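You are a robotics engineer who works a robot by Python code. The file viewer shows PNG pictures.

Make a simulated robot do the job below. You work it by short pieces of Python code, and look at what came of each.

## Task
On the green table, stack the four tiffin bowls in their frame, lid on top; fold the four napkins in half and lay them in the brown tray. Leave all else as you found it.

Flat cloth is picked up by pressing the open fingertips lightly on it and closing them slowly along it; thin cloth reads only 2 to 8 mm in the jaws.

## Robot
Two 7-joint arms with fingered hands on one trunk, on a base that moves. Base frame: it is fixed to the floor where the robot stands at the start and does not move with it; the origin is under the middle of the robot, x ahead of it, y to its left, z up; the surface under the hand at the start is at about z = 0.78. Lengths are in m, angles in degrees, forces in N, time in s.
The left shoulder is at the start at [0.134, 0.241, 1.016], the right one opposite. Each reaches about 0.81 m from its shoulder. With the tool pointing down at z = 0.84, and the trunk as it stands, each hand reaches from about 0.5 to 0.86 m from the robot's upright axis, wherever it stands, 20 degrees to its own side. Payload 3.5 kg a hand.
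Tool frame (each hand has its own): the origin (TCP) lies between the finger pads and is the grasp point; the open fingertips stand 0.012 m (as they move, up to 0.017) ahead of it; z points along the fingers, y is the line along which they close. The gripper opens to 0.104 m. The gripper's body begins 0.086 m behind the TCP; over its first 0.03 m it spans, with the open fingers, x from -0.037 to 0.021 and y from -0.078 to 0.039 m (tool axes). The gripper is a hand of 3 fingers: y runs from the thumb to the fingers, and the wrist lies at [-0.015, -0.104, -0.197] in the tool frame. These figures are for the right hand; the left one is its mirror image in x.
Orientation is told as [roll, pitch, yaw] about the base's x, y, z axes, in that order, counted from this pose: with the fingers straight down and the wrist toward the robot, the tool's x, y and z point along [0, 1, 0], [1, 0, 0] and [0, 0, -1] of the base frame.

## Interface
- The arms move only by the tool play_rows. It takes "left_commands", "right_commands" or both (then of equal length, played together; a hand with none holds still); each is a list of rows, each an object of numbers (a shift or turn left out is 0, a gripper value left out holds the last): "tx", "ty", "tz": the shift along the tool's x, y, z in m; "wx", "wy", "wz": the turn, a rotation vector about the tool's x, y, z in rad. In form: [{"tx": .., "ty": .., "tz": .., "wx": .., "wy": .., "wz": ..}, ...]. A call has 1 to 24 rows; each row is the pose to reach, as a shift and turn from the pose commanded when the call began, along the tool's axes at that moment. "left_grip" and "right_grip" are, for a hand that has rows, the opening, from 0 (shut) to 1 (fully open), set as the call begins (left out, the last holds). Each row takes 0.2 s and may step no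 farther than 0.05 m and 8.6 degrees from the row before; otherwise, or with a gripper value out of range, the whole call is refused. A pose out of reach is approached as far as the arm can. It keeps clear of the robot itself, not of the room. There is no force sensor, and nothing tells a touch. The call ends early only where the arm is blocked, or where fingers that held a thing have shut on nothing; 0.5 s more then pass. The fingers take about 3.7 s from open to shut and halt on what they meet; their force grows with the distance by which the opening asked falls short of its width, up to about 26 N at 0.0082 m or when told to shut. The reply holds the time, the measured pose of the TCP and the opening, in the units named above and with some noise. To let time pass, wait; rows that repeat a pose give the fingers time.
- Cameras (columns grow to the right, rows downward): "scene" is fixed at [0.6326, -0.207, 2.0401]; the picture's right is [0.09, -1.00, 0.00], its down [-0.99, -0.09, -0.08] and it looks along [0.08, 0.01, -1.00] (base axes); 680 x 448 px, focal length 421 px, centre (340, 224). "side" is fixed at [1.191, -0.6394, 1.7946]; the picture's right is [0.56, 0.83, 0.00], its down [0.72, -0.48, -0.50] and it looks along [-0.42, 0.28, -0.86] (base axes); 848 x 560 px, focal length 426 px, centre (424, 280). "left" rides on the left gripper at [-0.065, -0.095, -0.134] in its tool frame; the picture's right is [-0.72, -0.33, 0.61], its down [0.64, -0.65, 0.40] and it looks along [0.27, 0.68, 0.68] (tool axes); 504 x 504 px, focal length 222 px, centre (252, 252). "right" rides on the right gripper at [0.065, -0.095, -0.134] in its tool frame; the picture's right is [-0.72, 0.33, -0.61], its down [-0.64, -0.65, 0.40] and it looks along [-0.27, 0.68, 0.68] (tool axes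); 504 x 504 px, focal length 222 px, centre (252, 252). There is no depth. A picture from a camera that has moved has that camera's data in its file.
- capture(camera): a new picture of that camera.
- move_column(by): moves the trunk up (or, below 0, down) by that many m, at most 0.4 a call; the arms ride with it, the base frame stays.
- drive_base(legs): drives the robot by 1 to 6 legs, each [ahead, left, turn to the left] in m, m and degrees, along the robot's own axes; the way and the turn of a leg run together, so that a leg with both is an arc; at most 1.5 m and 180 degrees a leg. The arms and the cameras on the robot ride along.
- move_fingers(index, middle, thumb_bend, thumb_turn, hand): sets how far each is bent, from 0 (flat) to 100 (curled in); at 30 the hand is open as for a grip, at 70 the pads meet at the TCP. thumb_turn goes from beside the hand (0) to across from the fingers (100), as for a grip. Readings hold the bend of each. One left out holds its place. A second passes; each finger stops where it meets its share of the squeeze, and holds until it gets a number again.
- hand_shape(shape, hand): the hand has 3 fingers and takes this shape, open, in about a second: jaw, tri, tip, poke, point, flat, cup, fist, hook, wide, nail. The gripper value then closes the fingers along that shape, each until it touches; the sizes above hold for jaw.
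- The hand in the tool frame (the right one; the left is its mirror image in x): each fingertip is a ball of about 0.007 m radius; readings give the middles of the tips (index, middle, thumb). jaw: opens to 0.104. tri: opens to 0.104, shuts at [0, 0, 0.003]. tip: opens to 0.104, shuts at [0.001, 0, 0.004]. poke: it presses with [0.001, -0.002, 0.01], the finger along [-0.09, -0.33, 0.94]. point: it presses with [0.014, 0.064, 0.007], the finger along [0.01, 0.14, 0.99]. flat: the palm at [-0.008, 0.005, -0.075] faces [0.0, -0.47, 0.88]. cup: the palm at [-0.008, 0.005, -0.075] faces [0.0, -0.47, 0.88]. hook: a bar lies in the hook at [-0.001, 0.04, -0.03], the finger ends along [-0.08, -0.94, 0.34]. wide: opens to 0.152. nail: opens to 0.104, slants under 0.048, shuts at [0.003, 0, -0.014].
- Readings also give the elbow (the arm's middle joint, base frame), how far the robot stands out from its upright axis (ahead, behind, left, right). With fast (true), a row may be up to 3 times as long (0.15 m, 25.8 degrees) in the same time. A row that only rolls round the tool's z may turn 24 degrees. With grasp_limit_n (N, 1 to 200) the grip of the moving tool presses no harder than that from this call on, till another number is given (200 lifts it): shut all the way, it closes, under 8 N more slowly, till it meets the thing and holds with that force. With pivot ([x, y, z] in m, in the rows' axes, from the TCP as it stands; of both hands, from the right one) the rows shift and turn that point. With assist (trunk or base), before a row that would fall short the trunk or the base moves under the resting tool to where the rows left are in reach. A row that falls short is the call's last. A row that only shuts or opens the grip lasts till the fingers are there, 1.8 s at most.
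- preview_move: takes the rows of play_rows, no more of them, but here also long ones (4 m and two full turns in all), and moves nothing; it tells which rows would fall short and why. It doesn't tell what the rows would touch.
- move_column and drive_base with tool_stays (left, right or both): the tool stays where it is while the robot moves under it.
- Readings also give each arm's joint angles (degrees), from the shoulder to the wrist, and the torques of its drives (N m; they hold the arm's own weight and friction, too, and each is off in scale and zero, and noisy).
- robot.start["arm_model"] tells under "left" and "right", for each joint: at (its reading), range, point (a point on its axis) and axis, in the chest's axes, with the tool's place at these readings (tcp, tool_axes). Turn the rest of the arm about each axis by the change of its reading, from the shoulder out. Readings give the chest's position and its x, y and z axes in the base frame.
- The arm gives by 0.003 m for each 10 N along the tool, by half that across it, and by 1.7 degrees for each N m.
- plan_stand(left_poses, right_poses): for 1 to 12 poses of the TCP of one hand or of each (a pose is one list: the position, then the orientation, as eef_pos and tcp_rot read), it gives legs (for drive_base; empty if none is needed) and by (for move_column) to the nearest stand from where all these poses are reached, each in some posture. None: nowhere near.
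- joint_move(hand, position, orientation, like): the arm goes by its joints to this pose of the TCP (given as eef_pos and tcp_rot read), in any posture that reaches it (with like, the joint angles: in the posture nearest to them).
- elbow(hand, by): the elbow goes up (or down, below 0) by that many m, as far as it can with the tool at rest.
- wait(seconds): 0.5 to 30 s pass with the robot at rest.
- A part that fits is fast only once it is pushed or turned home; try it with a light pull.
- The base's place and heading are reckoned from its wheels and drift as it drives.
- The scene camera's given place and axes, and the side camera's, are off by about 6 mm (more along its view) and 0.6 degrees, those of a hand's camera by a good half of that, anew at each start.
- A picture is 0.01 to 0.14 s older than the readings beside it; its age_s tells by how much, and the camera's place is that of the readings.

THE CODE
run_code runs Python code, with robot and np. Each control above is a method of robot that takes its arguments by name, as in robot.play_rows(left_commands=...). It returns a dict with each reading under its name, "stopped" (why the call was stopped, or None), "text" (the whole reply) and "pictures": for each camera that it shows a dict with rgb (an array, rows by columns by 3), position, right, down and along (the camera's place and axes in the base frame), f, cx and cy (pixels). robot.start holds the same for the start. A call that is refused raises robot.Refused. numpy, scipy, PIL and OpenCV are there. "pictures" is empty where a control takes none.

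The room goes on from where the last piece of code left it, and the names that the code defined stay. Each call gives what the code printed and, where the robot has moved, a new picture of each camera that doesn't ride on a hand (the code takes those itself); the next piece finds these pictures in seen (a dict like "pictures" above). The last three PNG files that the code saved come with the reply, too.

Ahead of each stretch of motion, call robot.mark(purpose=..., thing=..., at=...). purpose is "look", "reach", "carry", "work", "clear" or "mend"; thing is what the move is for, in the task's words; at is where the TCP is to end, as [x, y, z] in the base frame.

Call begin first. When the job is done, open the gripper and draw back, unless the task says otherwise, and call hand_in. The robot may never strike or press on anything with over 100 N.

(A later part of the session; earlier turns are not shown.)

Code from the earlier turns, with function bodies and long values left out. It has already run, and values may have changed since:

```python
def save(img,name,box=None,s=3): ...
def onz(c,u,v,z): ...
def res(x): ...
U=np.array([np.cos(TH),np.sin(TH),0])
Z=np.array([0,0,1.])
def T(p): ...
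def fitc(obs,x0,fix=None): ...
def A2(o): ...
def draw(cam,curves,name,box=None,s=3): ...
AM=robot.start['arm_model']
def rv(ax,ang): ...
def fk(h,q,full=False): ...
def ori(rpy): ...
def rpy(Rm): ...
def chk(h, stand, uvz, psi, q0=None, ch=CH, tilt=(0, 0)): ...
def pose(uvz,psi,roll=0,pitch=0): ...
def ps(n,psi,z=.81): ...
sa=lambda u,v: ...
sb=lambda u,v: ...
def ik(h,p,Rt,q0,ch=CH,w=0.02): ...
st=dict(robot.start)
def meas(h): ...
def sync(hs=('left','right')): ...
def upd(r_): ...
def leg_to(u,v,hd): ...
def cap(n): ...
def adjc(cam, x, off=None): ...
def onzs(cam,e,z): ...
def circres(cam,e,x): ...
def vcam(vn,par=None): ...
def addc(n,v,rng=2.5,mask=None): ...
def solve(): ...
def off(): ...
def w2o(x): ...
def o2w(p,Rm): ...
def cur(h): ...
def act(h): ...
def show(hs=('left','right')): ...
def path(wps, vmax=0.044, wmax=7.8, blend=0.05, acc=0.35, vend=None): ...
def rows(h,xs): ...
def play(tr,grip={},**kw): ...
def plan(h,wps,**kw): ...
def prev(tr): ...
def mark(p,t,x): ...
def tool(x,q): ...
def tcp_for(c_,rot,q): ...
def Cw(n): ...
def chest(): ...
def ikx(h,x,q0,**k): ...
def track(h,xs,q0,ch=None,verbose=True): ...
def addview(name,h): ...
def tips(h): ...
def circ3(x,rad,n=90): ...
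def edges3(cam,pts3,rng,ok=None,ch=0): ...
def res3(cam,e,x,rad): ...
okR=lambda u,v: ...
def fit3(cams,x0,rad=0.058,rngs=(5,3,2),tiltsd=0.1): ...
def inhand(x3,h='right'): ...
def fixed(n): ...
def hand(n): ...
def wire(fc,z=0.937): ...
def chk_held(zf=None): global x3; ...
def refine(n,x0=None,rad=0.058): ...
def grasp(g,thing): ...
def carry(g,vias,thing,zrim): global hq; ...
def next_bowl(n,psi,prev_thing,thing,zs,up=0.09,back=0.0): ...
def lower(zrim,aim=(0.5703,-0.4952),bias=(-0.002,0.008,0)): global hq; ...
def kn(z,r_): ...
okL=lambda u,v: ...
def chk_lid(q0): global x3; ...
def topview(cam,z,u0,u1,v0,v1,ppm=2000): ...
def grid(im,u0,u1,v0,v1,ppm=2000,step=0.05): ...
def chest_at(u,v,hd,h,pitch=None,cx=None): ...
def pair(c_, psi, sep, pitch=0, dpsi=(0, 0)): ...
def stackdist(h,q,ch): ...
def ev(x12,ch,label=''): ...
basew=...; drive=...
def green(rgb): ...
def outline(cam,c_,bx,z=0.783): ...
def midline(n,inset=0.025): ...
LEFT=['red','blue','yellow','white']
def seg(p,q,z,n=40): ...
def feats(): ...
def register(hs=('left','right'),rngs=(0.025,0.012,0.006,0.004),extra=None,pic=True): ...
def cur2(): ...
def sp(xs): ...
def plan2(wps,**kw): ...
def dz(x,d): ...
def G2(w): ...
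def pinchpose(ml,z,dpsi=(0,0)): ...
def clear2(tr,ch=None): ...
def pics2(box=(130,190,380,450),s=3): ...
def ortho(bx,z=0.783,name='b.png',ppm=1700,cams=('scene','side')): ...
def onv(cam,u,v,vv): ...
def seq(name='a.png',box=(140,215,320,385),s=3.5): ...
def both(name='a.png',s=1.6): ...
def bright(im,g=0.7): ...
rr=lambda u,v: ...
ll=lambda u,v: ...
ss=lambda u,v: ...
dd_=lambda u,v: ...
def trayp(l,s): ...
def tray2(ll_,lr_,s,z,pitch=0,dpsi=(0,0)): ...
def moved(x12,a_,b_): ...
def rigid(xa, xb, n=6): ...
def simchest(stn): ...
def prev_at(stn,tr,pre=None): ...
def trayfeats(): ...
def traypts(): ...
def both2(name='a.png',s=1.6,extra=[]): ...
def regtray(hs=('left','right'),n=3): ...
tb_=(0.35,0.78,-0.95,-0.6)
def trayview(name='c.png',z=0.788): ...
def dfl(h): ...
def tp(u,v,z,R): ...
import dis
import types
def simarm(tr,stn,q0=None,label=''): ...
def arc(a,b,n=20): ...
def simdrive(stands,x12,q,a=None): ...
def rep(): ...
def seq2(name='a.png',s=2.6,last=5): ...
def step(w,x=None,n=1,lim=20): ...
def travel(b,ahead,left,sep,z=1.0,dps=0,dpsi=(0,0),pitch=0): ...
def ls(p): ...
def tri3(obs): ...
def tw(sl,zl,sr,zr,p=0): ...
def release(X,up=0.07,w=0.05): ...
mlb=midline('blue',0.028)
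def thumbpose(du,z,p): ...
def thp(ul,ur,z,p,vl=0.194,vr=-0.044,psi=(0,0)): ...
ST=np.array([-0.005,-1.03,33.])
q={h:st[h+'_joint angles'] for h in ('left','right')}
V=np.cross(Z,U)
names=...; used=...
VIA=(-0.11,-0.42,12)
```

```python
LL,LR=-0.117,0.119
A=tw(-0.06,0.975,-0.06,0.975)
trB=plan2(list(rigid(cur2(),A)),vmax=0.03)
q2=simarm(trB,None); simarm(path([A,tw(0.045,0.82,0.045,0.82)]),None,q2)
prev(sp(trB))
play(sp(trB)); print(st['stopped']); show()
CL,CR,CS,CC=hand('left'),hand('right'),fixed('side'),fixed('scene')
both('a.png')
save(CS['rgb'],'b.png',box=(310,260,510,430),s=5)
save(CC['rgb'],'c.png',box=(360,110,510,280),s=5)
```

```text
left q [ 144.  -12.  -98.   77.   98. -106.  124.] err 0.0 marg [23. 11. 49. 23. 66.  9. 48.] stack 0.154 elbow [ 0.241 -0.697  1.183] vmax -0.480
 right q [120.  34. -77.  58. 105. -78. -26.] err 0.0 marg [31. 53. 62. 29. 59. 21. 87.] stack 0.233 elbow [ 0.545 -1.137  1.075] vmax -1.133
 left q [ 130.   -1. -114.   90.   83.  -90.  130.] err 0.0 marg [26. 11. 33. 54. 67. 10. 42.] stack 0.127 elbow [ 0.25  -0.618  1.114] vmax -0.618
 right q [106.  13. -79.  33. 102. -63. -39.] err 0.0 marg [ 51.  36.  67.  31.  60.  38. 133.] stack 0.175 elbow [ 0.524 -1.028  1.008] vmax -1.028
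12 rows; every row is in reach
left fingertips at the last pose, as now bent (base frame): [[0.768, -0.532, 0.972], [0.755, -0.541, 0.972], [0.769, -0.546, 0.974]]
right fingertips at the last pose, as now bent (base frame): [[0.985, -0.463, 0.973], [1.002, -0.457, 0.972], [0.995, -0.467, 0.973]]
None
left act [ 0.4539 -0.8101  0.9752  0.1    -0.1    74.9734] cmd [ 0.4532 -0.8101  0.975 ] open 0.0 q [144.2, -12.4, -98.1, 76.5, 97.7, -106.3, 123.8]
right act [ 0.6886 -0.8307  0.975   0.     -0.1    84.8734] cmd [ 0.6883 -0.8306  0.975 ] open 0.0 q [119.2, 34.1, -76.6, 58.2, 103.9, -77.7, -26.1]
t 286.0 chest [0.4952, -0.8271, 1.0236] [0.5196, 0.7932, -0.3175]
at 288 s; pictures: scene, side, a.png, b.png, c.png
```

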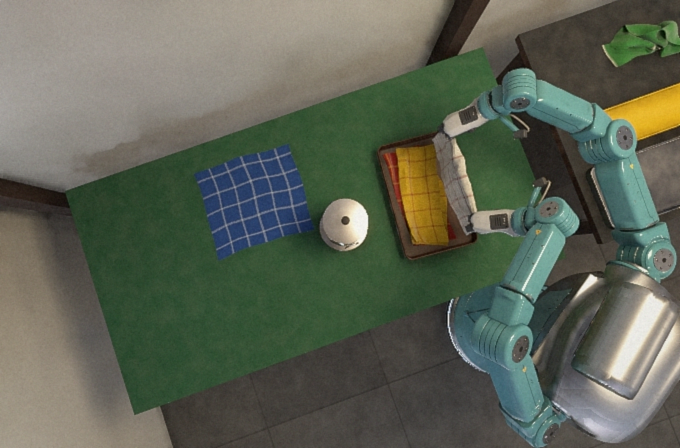

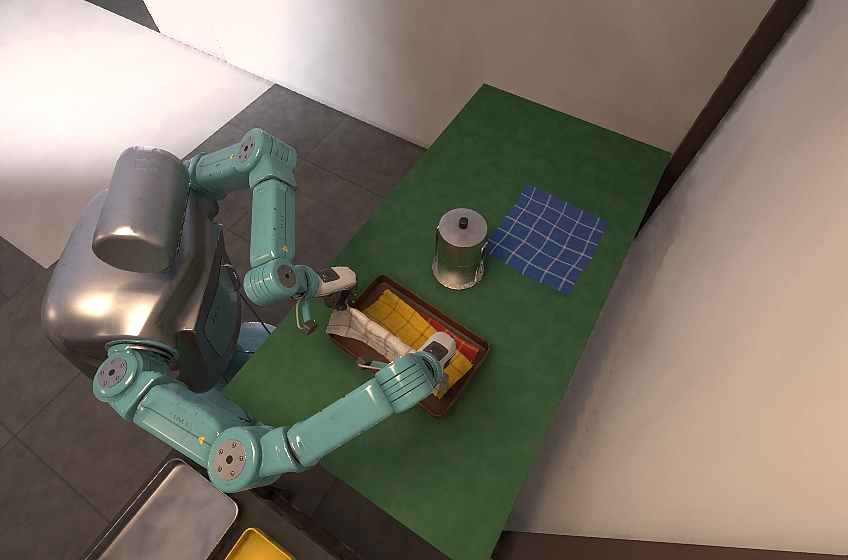

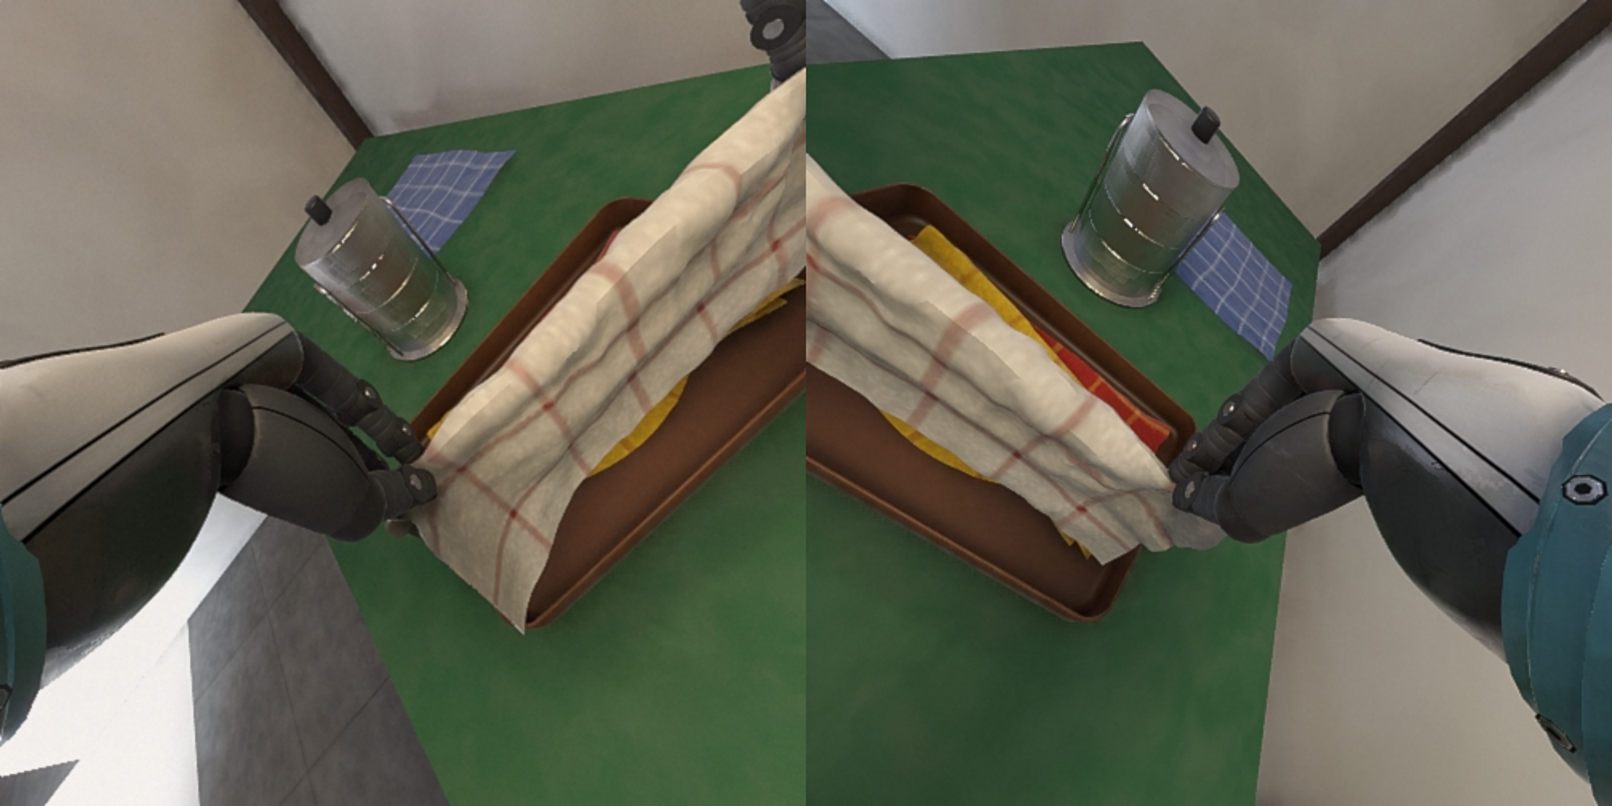

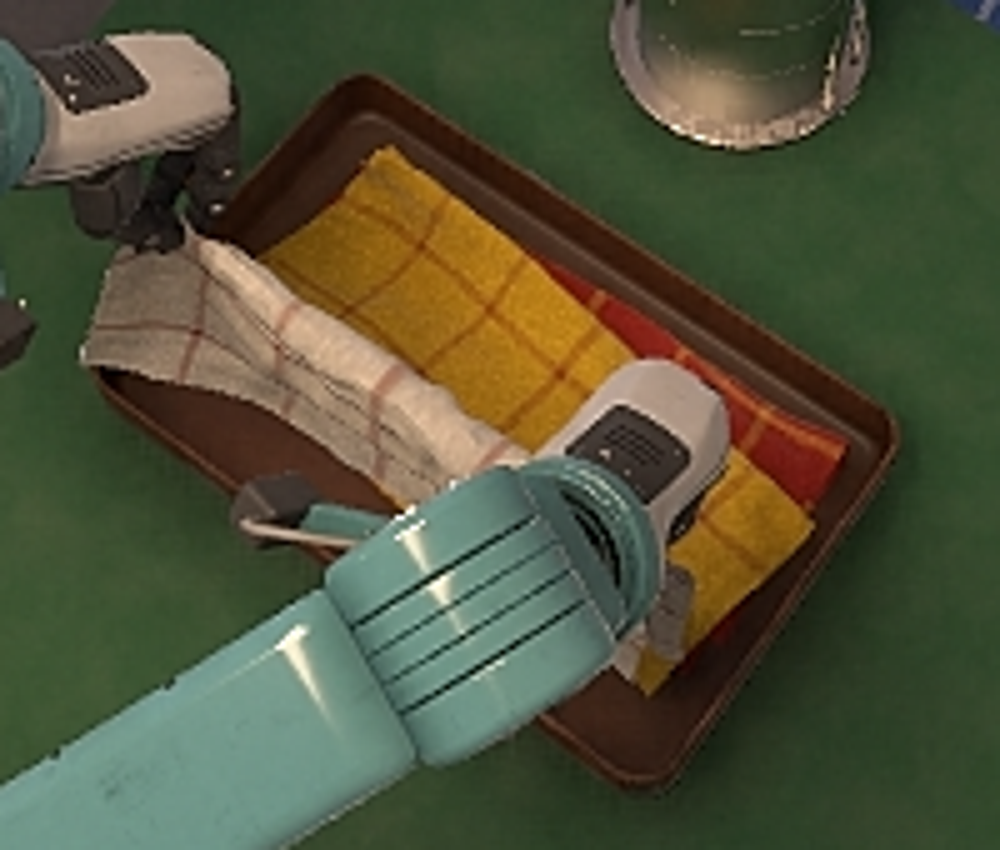

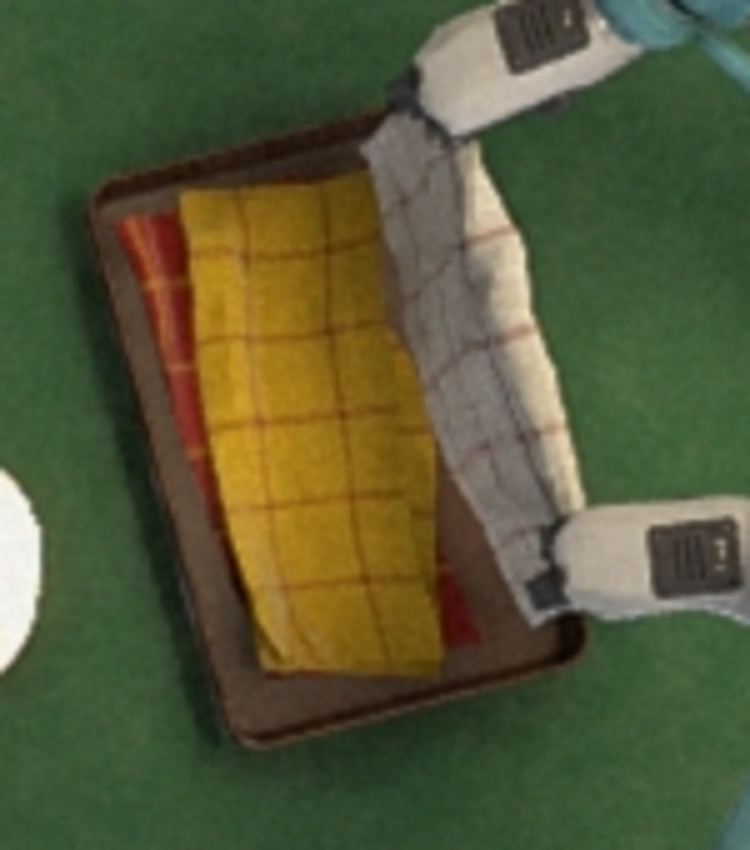

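```python
print('top far',tri3([(CR,185,353),(CS,437,396.4)]))
print('top near',tri3([(CL,326.9,395.6),(CS,326.6,332.4)]))
print('bot far?',tri3([(CC,432.4,140),(CS,444.4,391.4)]), tri3([(CC,432.4,140),(CS,448,376)]))
print('bot near?',tri3([(CC,466,235),(CL,250,334)]))
for z in (0.825,0.835,0.845):
    print(z,[ls(T(onz(CC,*p,z))).round(3) for p in [(432.4,140),(437,160),(443,185),(450,203),(466,235)]])
rep()
```

```text
top far (array([ 0.1419, -0.0783,  0.8473]), [[0.5, -1.0], [-0.2, 0.5]])
top near (array([-0.1622, -0.1109,  0.8421]), [[-1.6, -1.9], [-0.5, 0.7]])
bot far? (array([ 0.1485, -0.0537,  0.833 ]), [[0.5, 0.5], [0.9, 0.1]]) (array([ 0.1395, -0.0363,  0.8864]), [[-0.3, -0.2], [-0.5, -0.0]])
bot near? (array([-0.1511, -0.0467,  0.9269]), [[2.8, 2.8], [5.0, -10.0]])
0.825 [array([ 0.152, -0.055,  0.825]), array([ 0.091, -0.052,  0.825]), array([ 0.014, -0.049,  0.825]), array([-0.042, -0.054,  0.825]), array([-0.145, -0.073,  0.825])]
0.835 [array([ 0.15 , -0.052,  0.835]), array([ 0.089, -0.049,  0.835]), array([ 0.013, -0.046,  0.835]), array([-0.043, -0.051,  0.835]), array([-0.144, -0.07 ,  0.835])]
0.845 [array([ 0.148, -0.049,  0.845]), array([ 0.087, -0.046,  0.845]), array([ 0.012, -0.043,  0.845]), array([-0.043, -0.048,  0.845]), array([-0.144, -0.067,  0.845])]
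left dfl [ 0.7 -0.1  0.2] rot [ 0.1 -0.1 75. ] open 0.0 tips y [ 4.2 -3.6 -9.3] z [3.7 2.5 2.4] world z [0.9715 0.9727 0.9728]
right dfl [ 0.3 -0.   0. ] rot [ 0.  -0.1 84.9] open 0.0 tips y [-2.9 -3.6 -9.9] z [1.4 3.1 1.7] world z [0.9736 0.9719 0.9733]
at 288 s; pictures: none, as the robot has not moved
```

```python
LL,LR=-0.114,0.122
W=[tw(-0.060,0.928,-0.076,0.928),tw(-0.045,0.910,-0.064,0.910),tw(-0.030,0.892,-0.055,0.892)]
mark('carry','white napkin',np.r_[trayp(0,0.02),0.815])
tr=plan2(W,vmax=0.014,blend=0.012); simarm(tr,None)
play(sp(tr)); print(st['stopped']); show()
CL,CR,CS,CC=hand('left'),hand('right'),fixed('side'),fixed('scene')
both('a.png')
ortho(tb_,z=0.788,cams=('scene','left','right'),ppm=1500)
```

```text
left q [ 137.   -9. -105.   85.   92.  -99.  130.] err 0.0 marg [26. 10. 42. 59. 66.  9. 42.] stack 0.199 elbow [ 0.255 -0.669  1.148] vmax -0.669
 right q [110.  37. -78.  64. 102. -69. -27.] err 0.0 marg [ 51.  57.  69.  57.  60.  37. 145.] stack 0.261 elbow [ 0.551 -1.149  1.032] vmax -1.139
None
left act [ 0.459  -0.7811  0.8921  0.      0.     74.8734] cmd [ 0.4588 -0.7805  0.892 ] open 0.0 q [129.7, -7.8, -98.7, 84.8, 84.4, -105.6, 129.7]
right act [ 0.6917 -0.826   0.8918 -0.1    -0.1    84.7734] cmd [ 0.6917 -0.8259  0.892 ] open 0.0 q [109.6, 36.8, -77.2, 64.2, 100.8, -69.0, -26.5]
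t 290.0 chest [0.4948, -0.8279, 1.025] [0.5199, 0.7938, -0.3155]
at 290 s; pictures: scene, side, a.png, b.png
```

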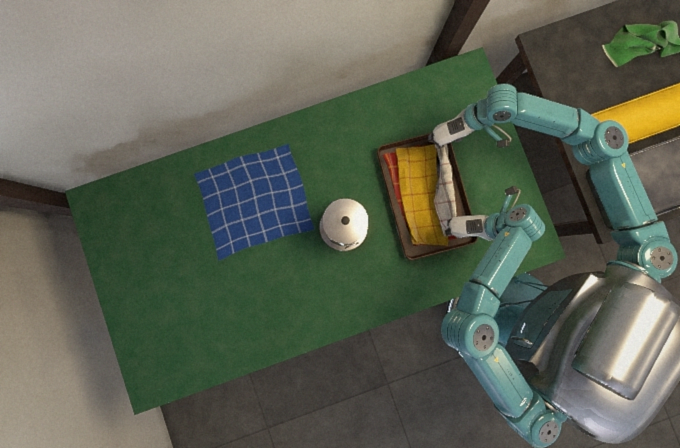

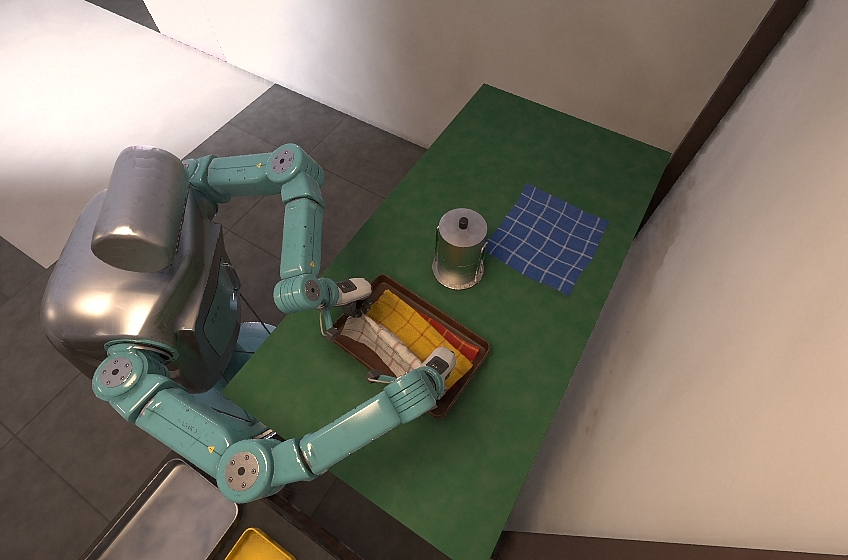

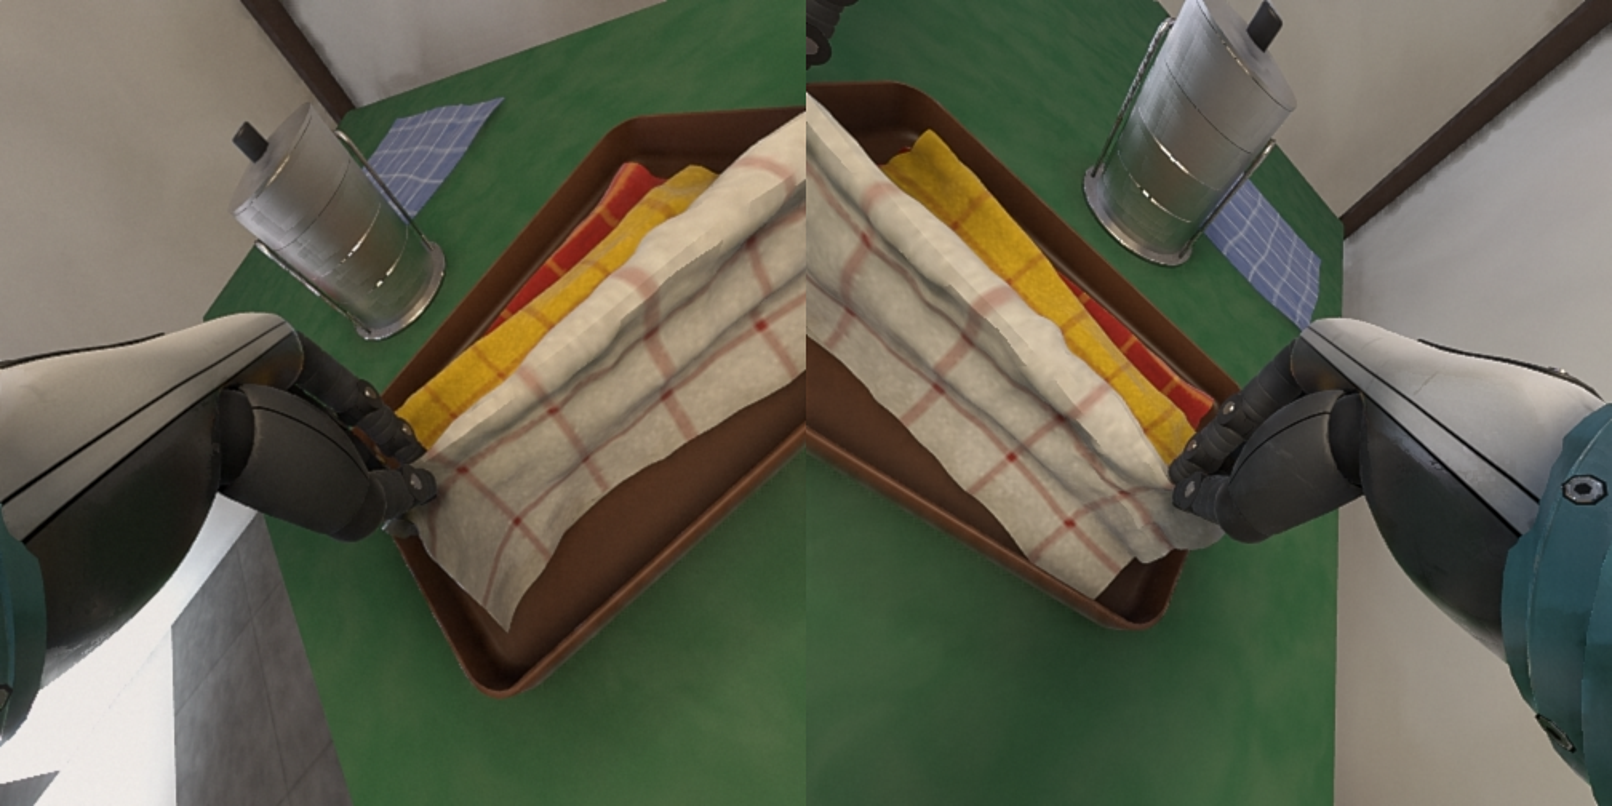

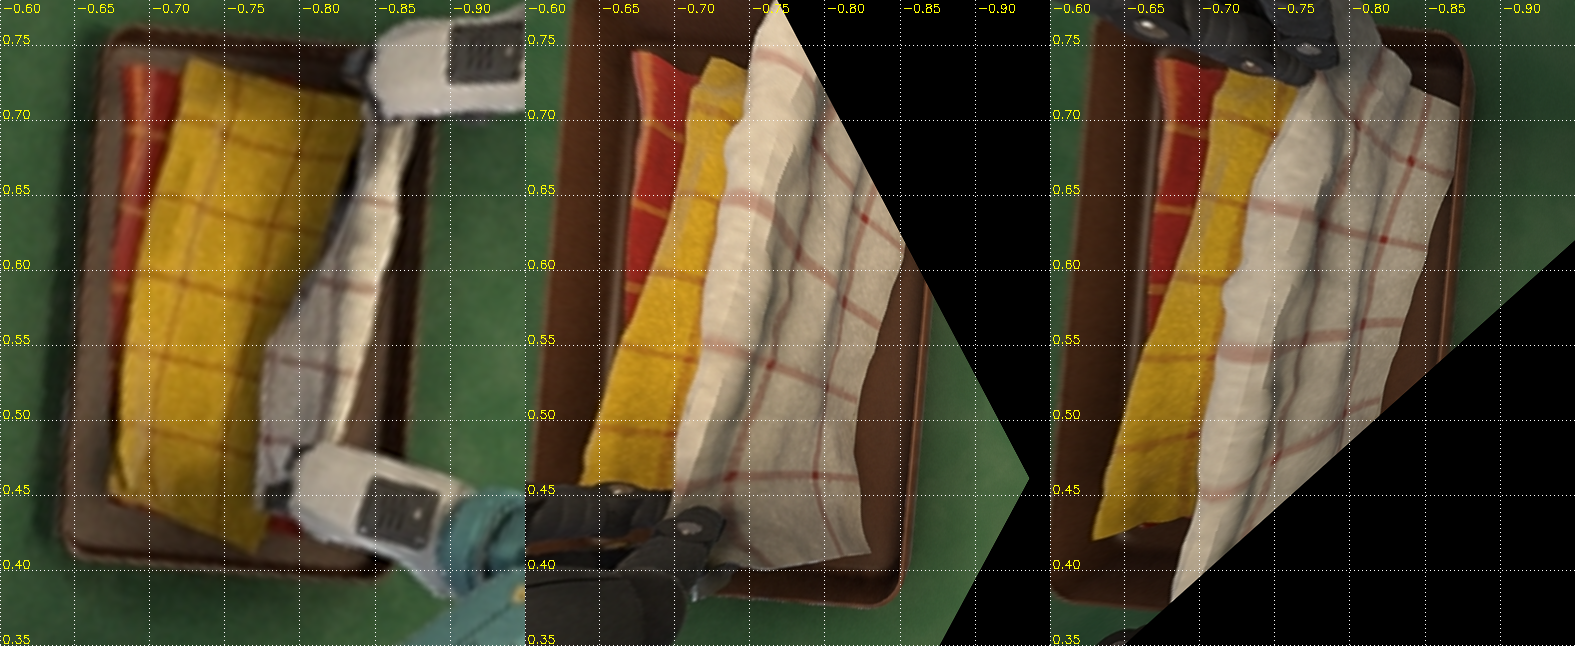

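```python
acc=np.mean([fixed('scene')['rgb'].astype(float) for i in range(6)],0)
save(bright(acc.astype(np.uint8),0.75),'a.png',box=(400,125,480,255),s=8)
acc=np.mean([fixed('side')['rgb'].astype(float) for i in range(6)],0)
save(bright(acc.astype(np.uint8),0.75),'b.png',box=(325,290,465,410),s=7)
```

```text
at 290 s; pictures: a.png, b.png
```

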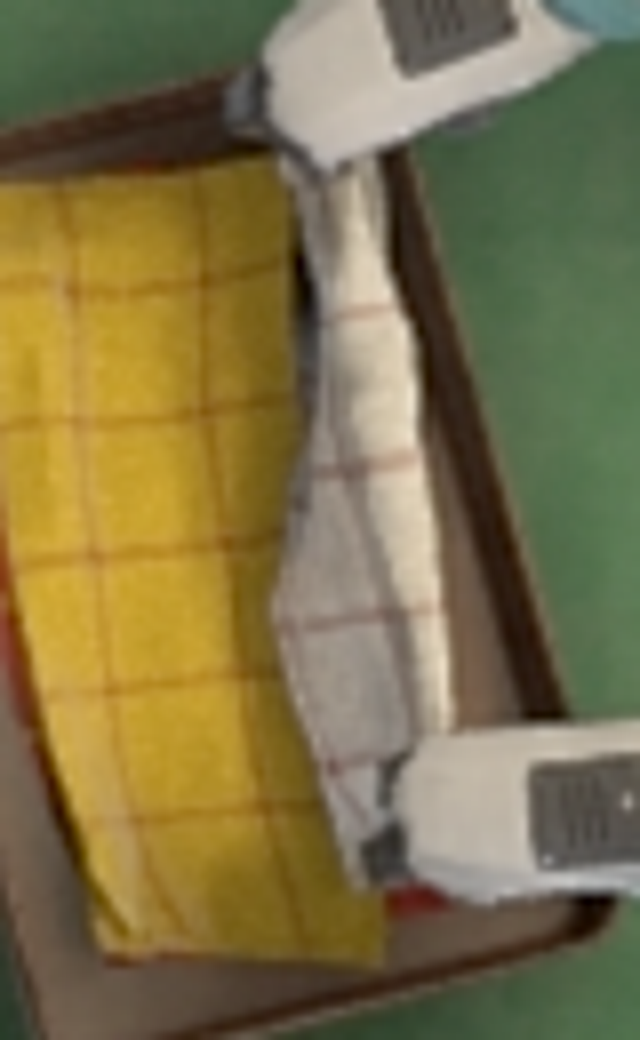

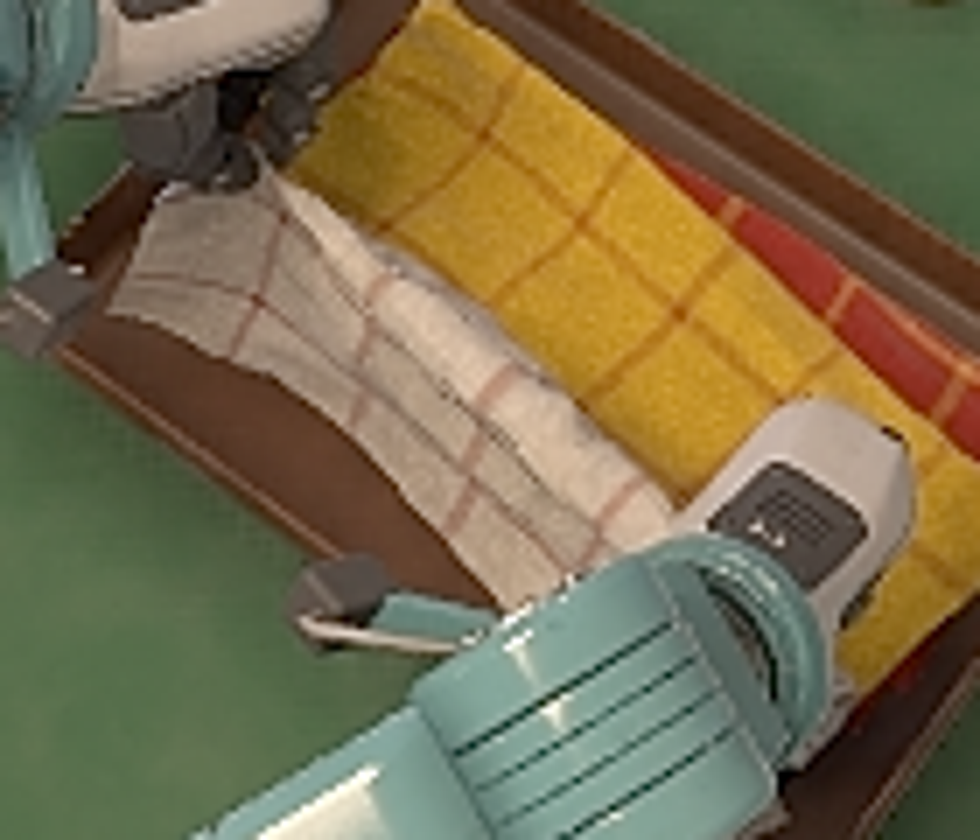

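```python
W=[tw(0.003,0.858,-0.018,0.855),tw(0.032,0.830,0.018,0.824)]
tr=plan2(W,vmax=0.014,blend=0.015); simarm(tr,None)
play(sp(tr)); print(st['stopped']); show()
both('a.png')
ortho(tb_,z=0.789,cams=('scene','left','right'),ppm=1500)
```

```text
left q [ 124.   -0. -106.   89.   77.  -98.  129.] err 0.0 marg [40. 16. 41. 55. 80. 10. 42.] stack 0.139 elbow [ 0.255 -0.614  1.091] vmax -0.614
 right q [104.  21. -78.  44. 100. -63. -34.] err 0.0 marg [ 61.  44.  69.  42.  63.  46. 138.] stack 0.199 elbow [ 0.538 -1.068  1.004] vmax -1.068
None
left act [ 0.4642 -0.7191  0.8299  0.      0.     74.8734] cmd [ 0.4642 -0.7187  0.83  ] open 0.0 q [122.5, 0.3, -103.9, 89.0, 75.6, -100.1, 128.4]
right act [ 0.6981 -0.7532  0.8238 -0.1    -0.1    84.7734] cmd [ 0.6981 -0.7532  0.824 ] open 0.0 q [105.1, 21.6, -79.8, 45.1, 100.8, -62.0, -33.5]
t 292.8 chest [0.4952, -0.8273, 1.0238] [0.5197, 0.7933, -0.3171]
at 293 s; pictures: scene, side, a.png, b.png
```

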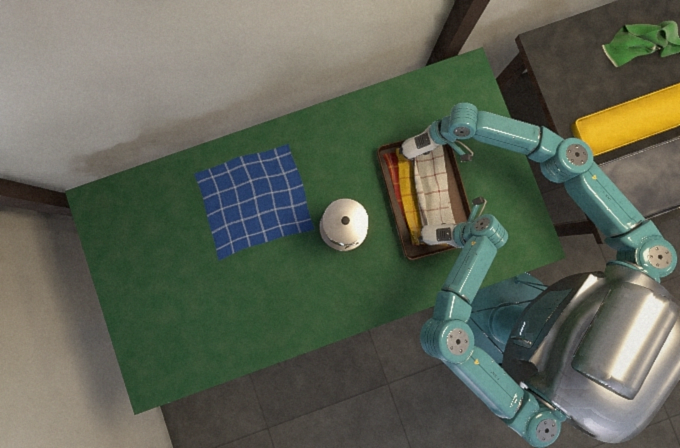

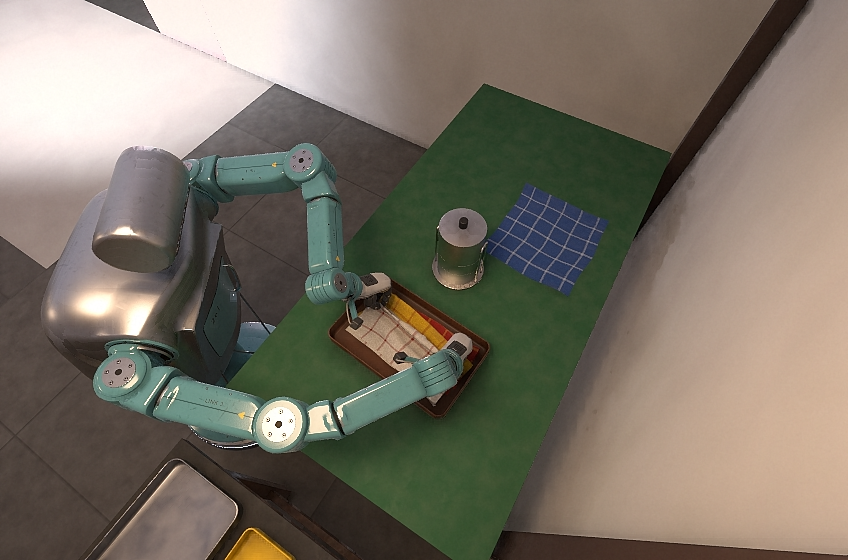

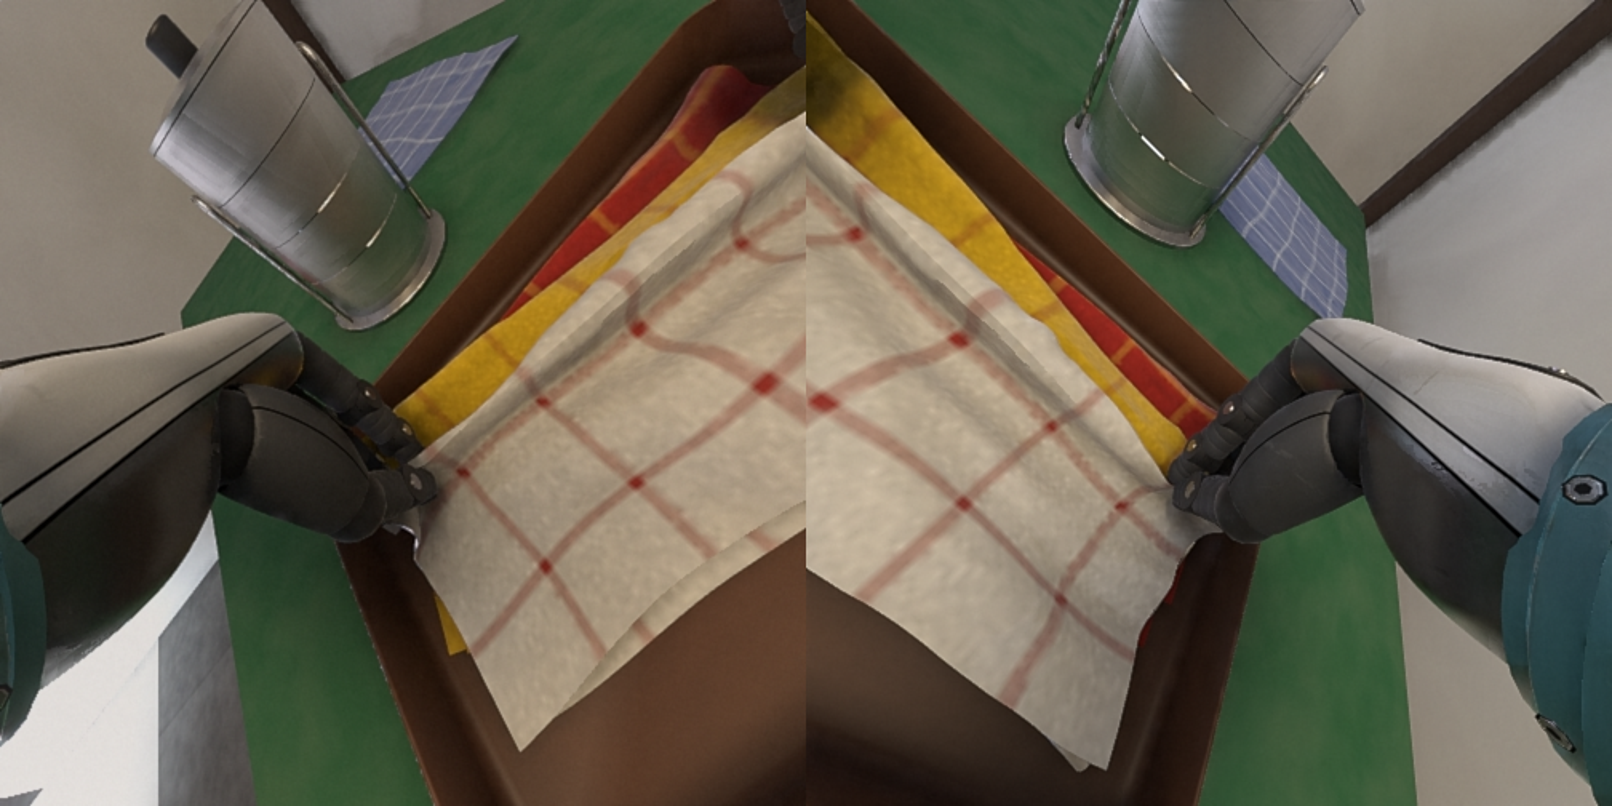

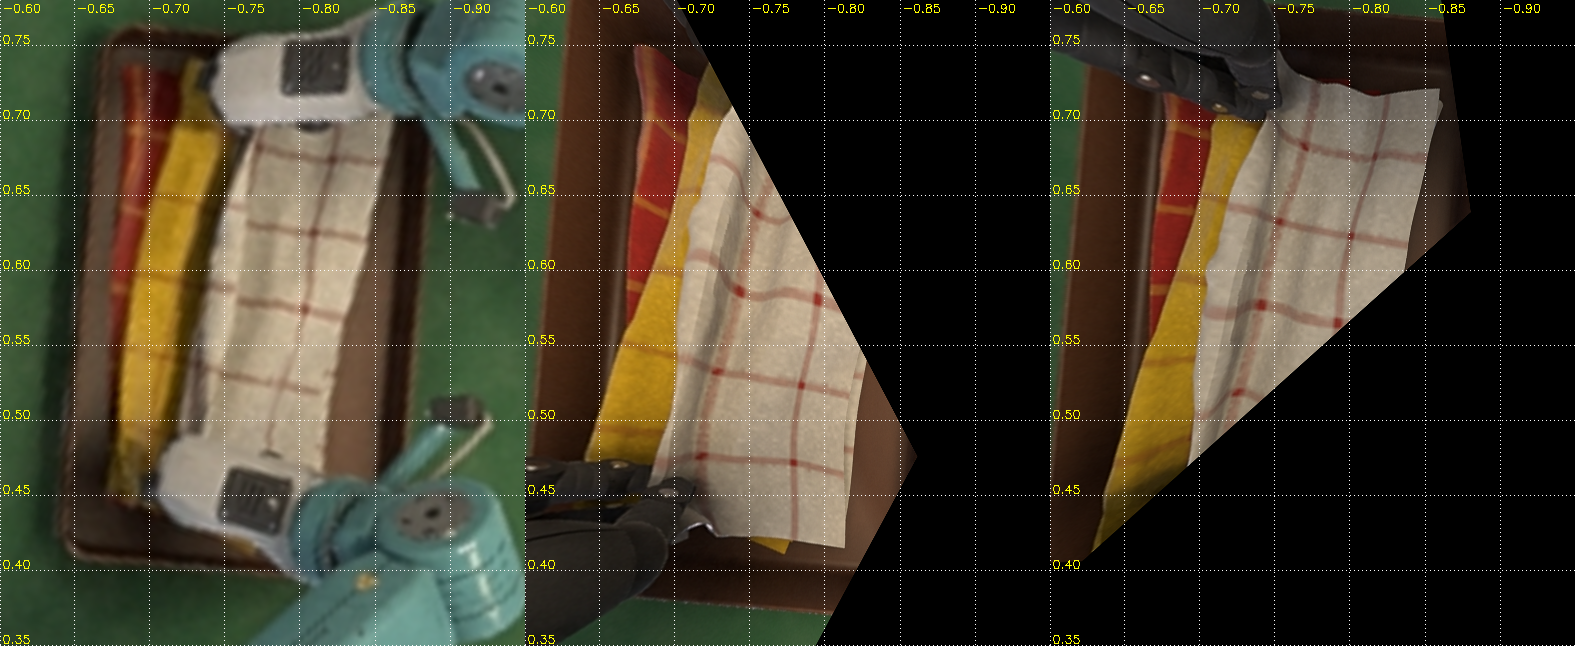

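```python
X=cur2()
mark('clear','white napkin',X[:3]+[0,0,0.08])
release(X,w=0.042); print(st['stopped']); show()
both('a.png')
ortho(tb_,z=0.79,cams=('scene','left','right'),ppm=1500)
```

```text
None
left act [ 0.4598 -0.7162  0.9078  0.     -0.1    74.8734] cmd [ 0.4595 -0.7157  0.908 ] open 0.0429 q [133.0, 1.4, -101.5, 88.0, 84.5, -102.1, 123.4]
right act [ 0.6787 -0.7551  0.9019  0.      0.     80.8734] cmd [ 0.6784 -0.7552  0.902 ] open 0.0407 q [113.5, 25.1, -81.5, 55.1, 99.5, -66.2, -19.5]
t 295.9 chest [0.4953, -0.827, 1.023] [0.5195, 0.7931, -0.318]
at 296 s; pictures: scene, side, a.png, b.png
```

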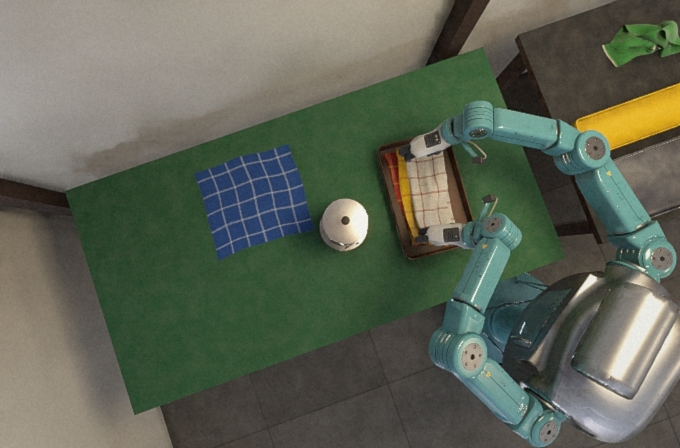

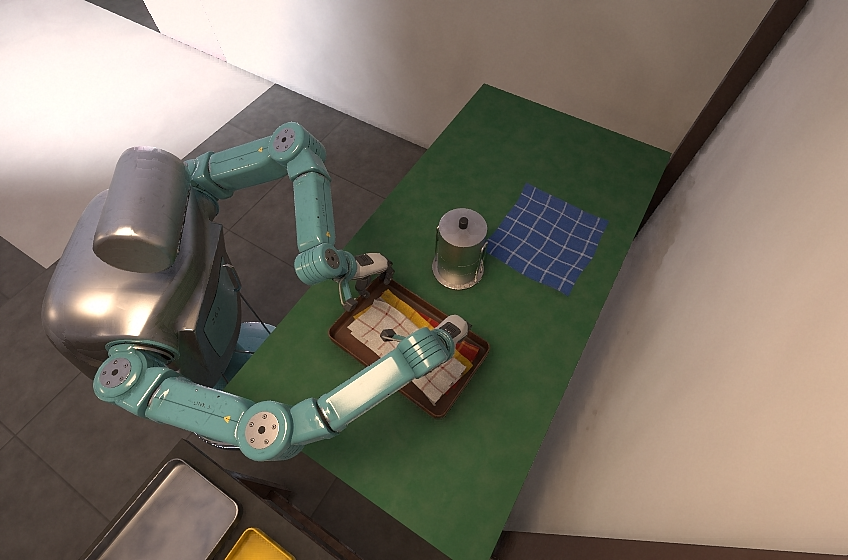

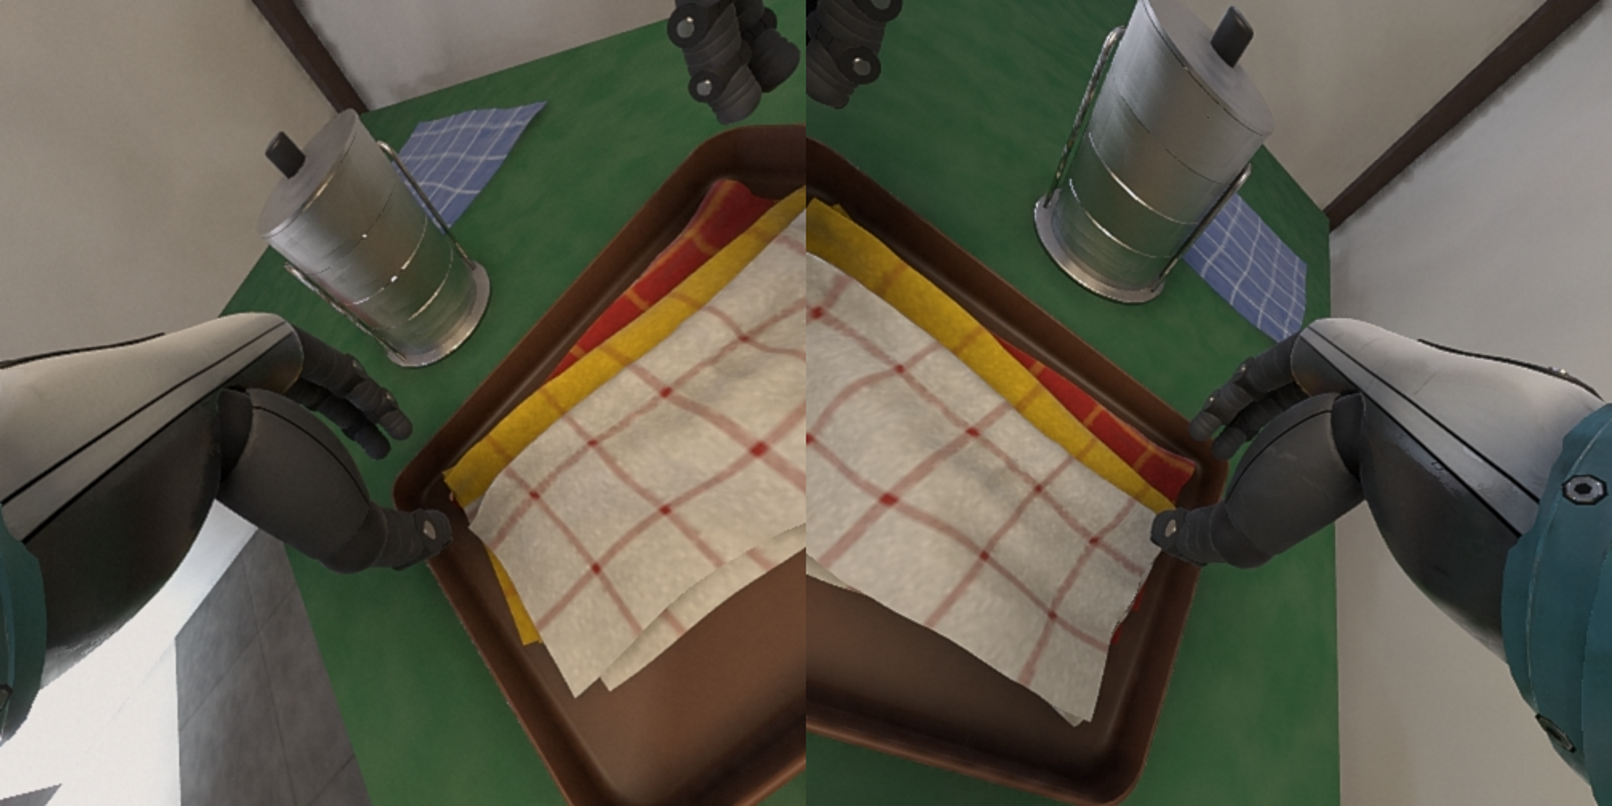

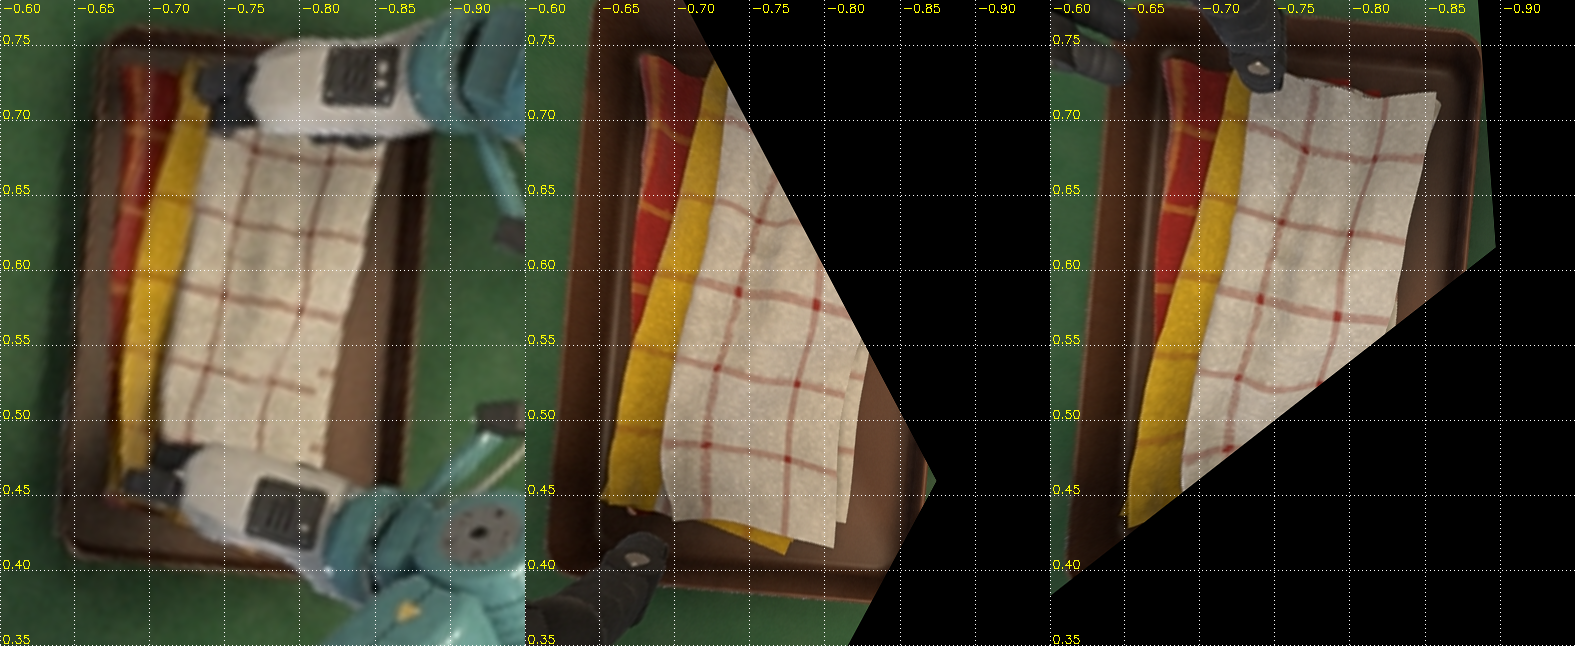

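```python
lo_,hi_=np.array(AM['right']['range']).T
for stn in [(0.02,-0.05,0),(0.02,-0.1,0),(0.01,0.0,-10),(0.01,-0.05,-10),(0.01,0.0,-15)]:
  for ins,dp in [(0.005,-5),(0.02,-10)]:
    ch=simchest(np.array(stn,float))
    Pb=pinchpose(mlb,0.79); Pb[7]+=ins; Pb[11]+=dp
    res_=[]
    for dj in (0,20,40,60):
        q0=np.array([109,24,-97,63,64,-59,54.])+np.array([dj,0,-dj,0,0.7*dj,0.5*dj,0])
        o=track('right',[Pb[6:]]*3,np.clip(q0,lo_+2,hi_-2),ch=ch,verbose=False); q_=o[-1][0]
        s_=stackdist('right',q_,ch); res_.append('%.3f z%.2f m%d e%.0f'%(s_[0],s_[1][2],np.minimum(q_-lo_,hi_-q_).min(),o[-1][1]*1000))
    ol=track('left',[Pb[:6]]*3,[111,14,-101,68,62,-66,71],ch=ch,verbose=False)
    print(stn,ins,dp,res_,'left',ol[-1][0].round(0)[[1,3]])
```

```text
(0.02, -0.05, 0) 0.005 -5 ['-0.022 z1.02 m49 e0', '-0.007 z1.07 m23 e0', '0.005 z1.11 m0 e0', '0.005 z1.11 m0 e0'] left [-21.  26.]
(0.02, -0.05, 0) 0.02 -10 ['-0.014 z1.02 m48 e0', '0.004 z1.07 m22 e0', '0.021 z1.12 m0 e0', '0.021 z1.12 m0 e0'] left [-21.  26.]
(0.02, -0.1, 0) 0.005 -5 ['-0.022 z1.02 m48 e0', '-0.009 z1.07 m23 e0', '0.004 z1.12 m0 e0', '0.005 z1.12 m0 e0'] left [-6. 49.]
(0.02, -0.1, 0) 0.02 -10 ['-0.018 z1.02 m48 e0', '0.002 z1.08 m22 e0', '0.019 z1.13 m0 e0', '0.019 z1.13 m0 e0'] left [-6. 49.]
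(0.01, 0.0, -10) 0.005 -5 ['-0.010 z1.01 m52 e0', '-0.002 z1.04 m32 e0', '0.004 z1.07 m15 e0', '0.007 z1.08 m7 e0'] left [-9. 38.]
(0.01, 0.0, -10) 0.02 -10 ['0.006 z1.01 m51 e0', '0.014 z1.05 m30 e0', '0.023 z1.08 m12 e0', '0.026 z1.09 m4 e0'] left [-9. 38.]
(0.01, -0.05, -10) 0.005 -5 ['-0.019 z1.01 m50 e0', '-0.007 z1.05 m30 e0', '0.001 z1.08 m12 e0', '0.005 z1.09 m4 e0'] left [ 4. 56.]
(0.01, -0.05, -10) 0.02 -10 ['-0.004 z1.01 m48 e0', '0.007 z1.05 m28 e0', '0.019 z1.09 m10 e0', '0.023 z1.10 m2 e0'] left [ 4. 56.]
(0.01, 0.0, -15) 0.005 -5 ['-0.003 z1.00 m39 e0', '0.001 z1.03 m36 e0', '0.004 z1.04 m21 e0', '0.006 z1.05 m14 e0'] left [ 4. 54.]
(0.01, 0.0, -15) 0.02 -10 ['0.014 z1.01 m40 e0', '0.019 z1.03 m33 e0', '0.024 z1.05 m17 e0', '0.026 z1.06 m9 e0'] left [ 4. 54.]
at 296 s; pictures: none, as the robot has not moved
```

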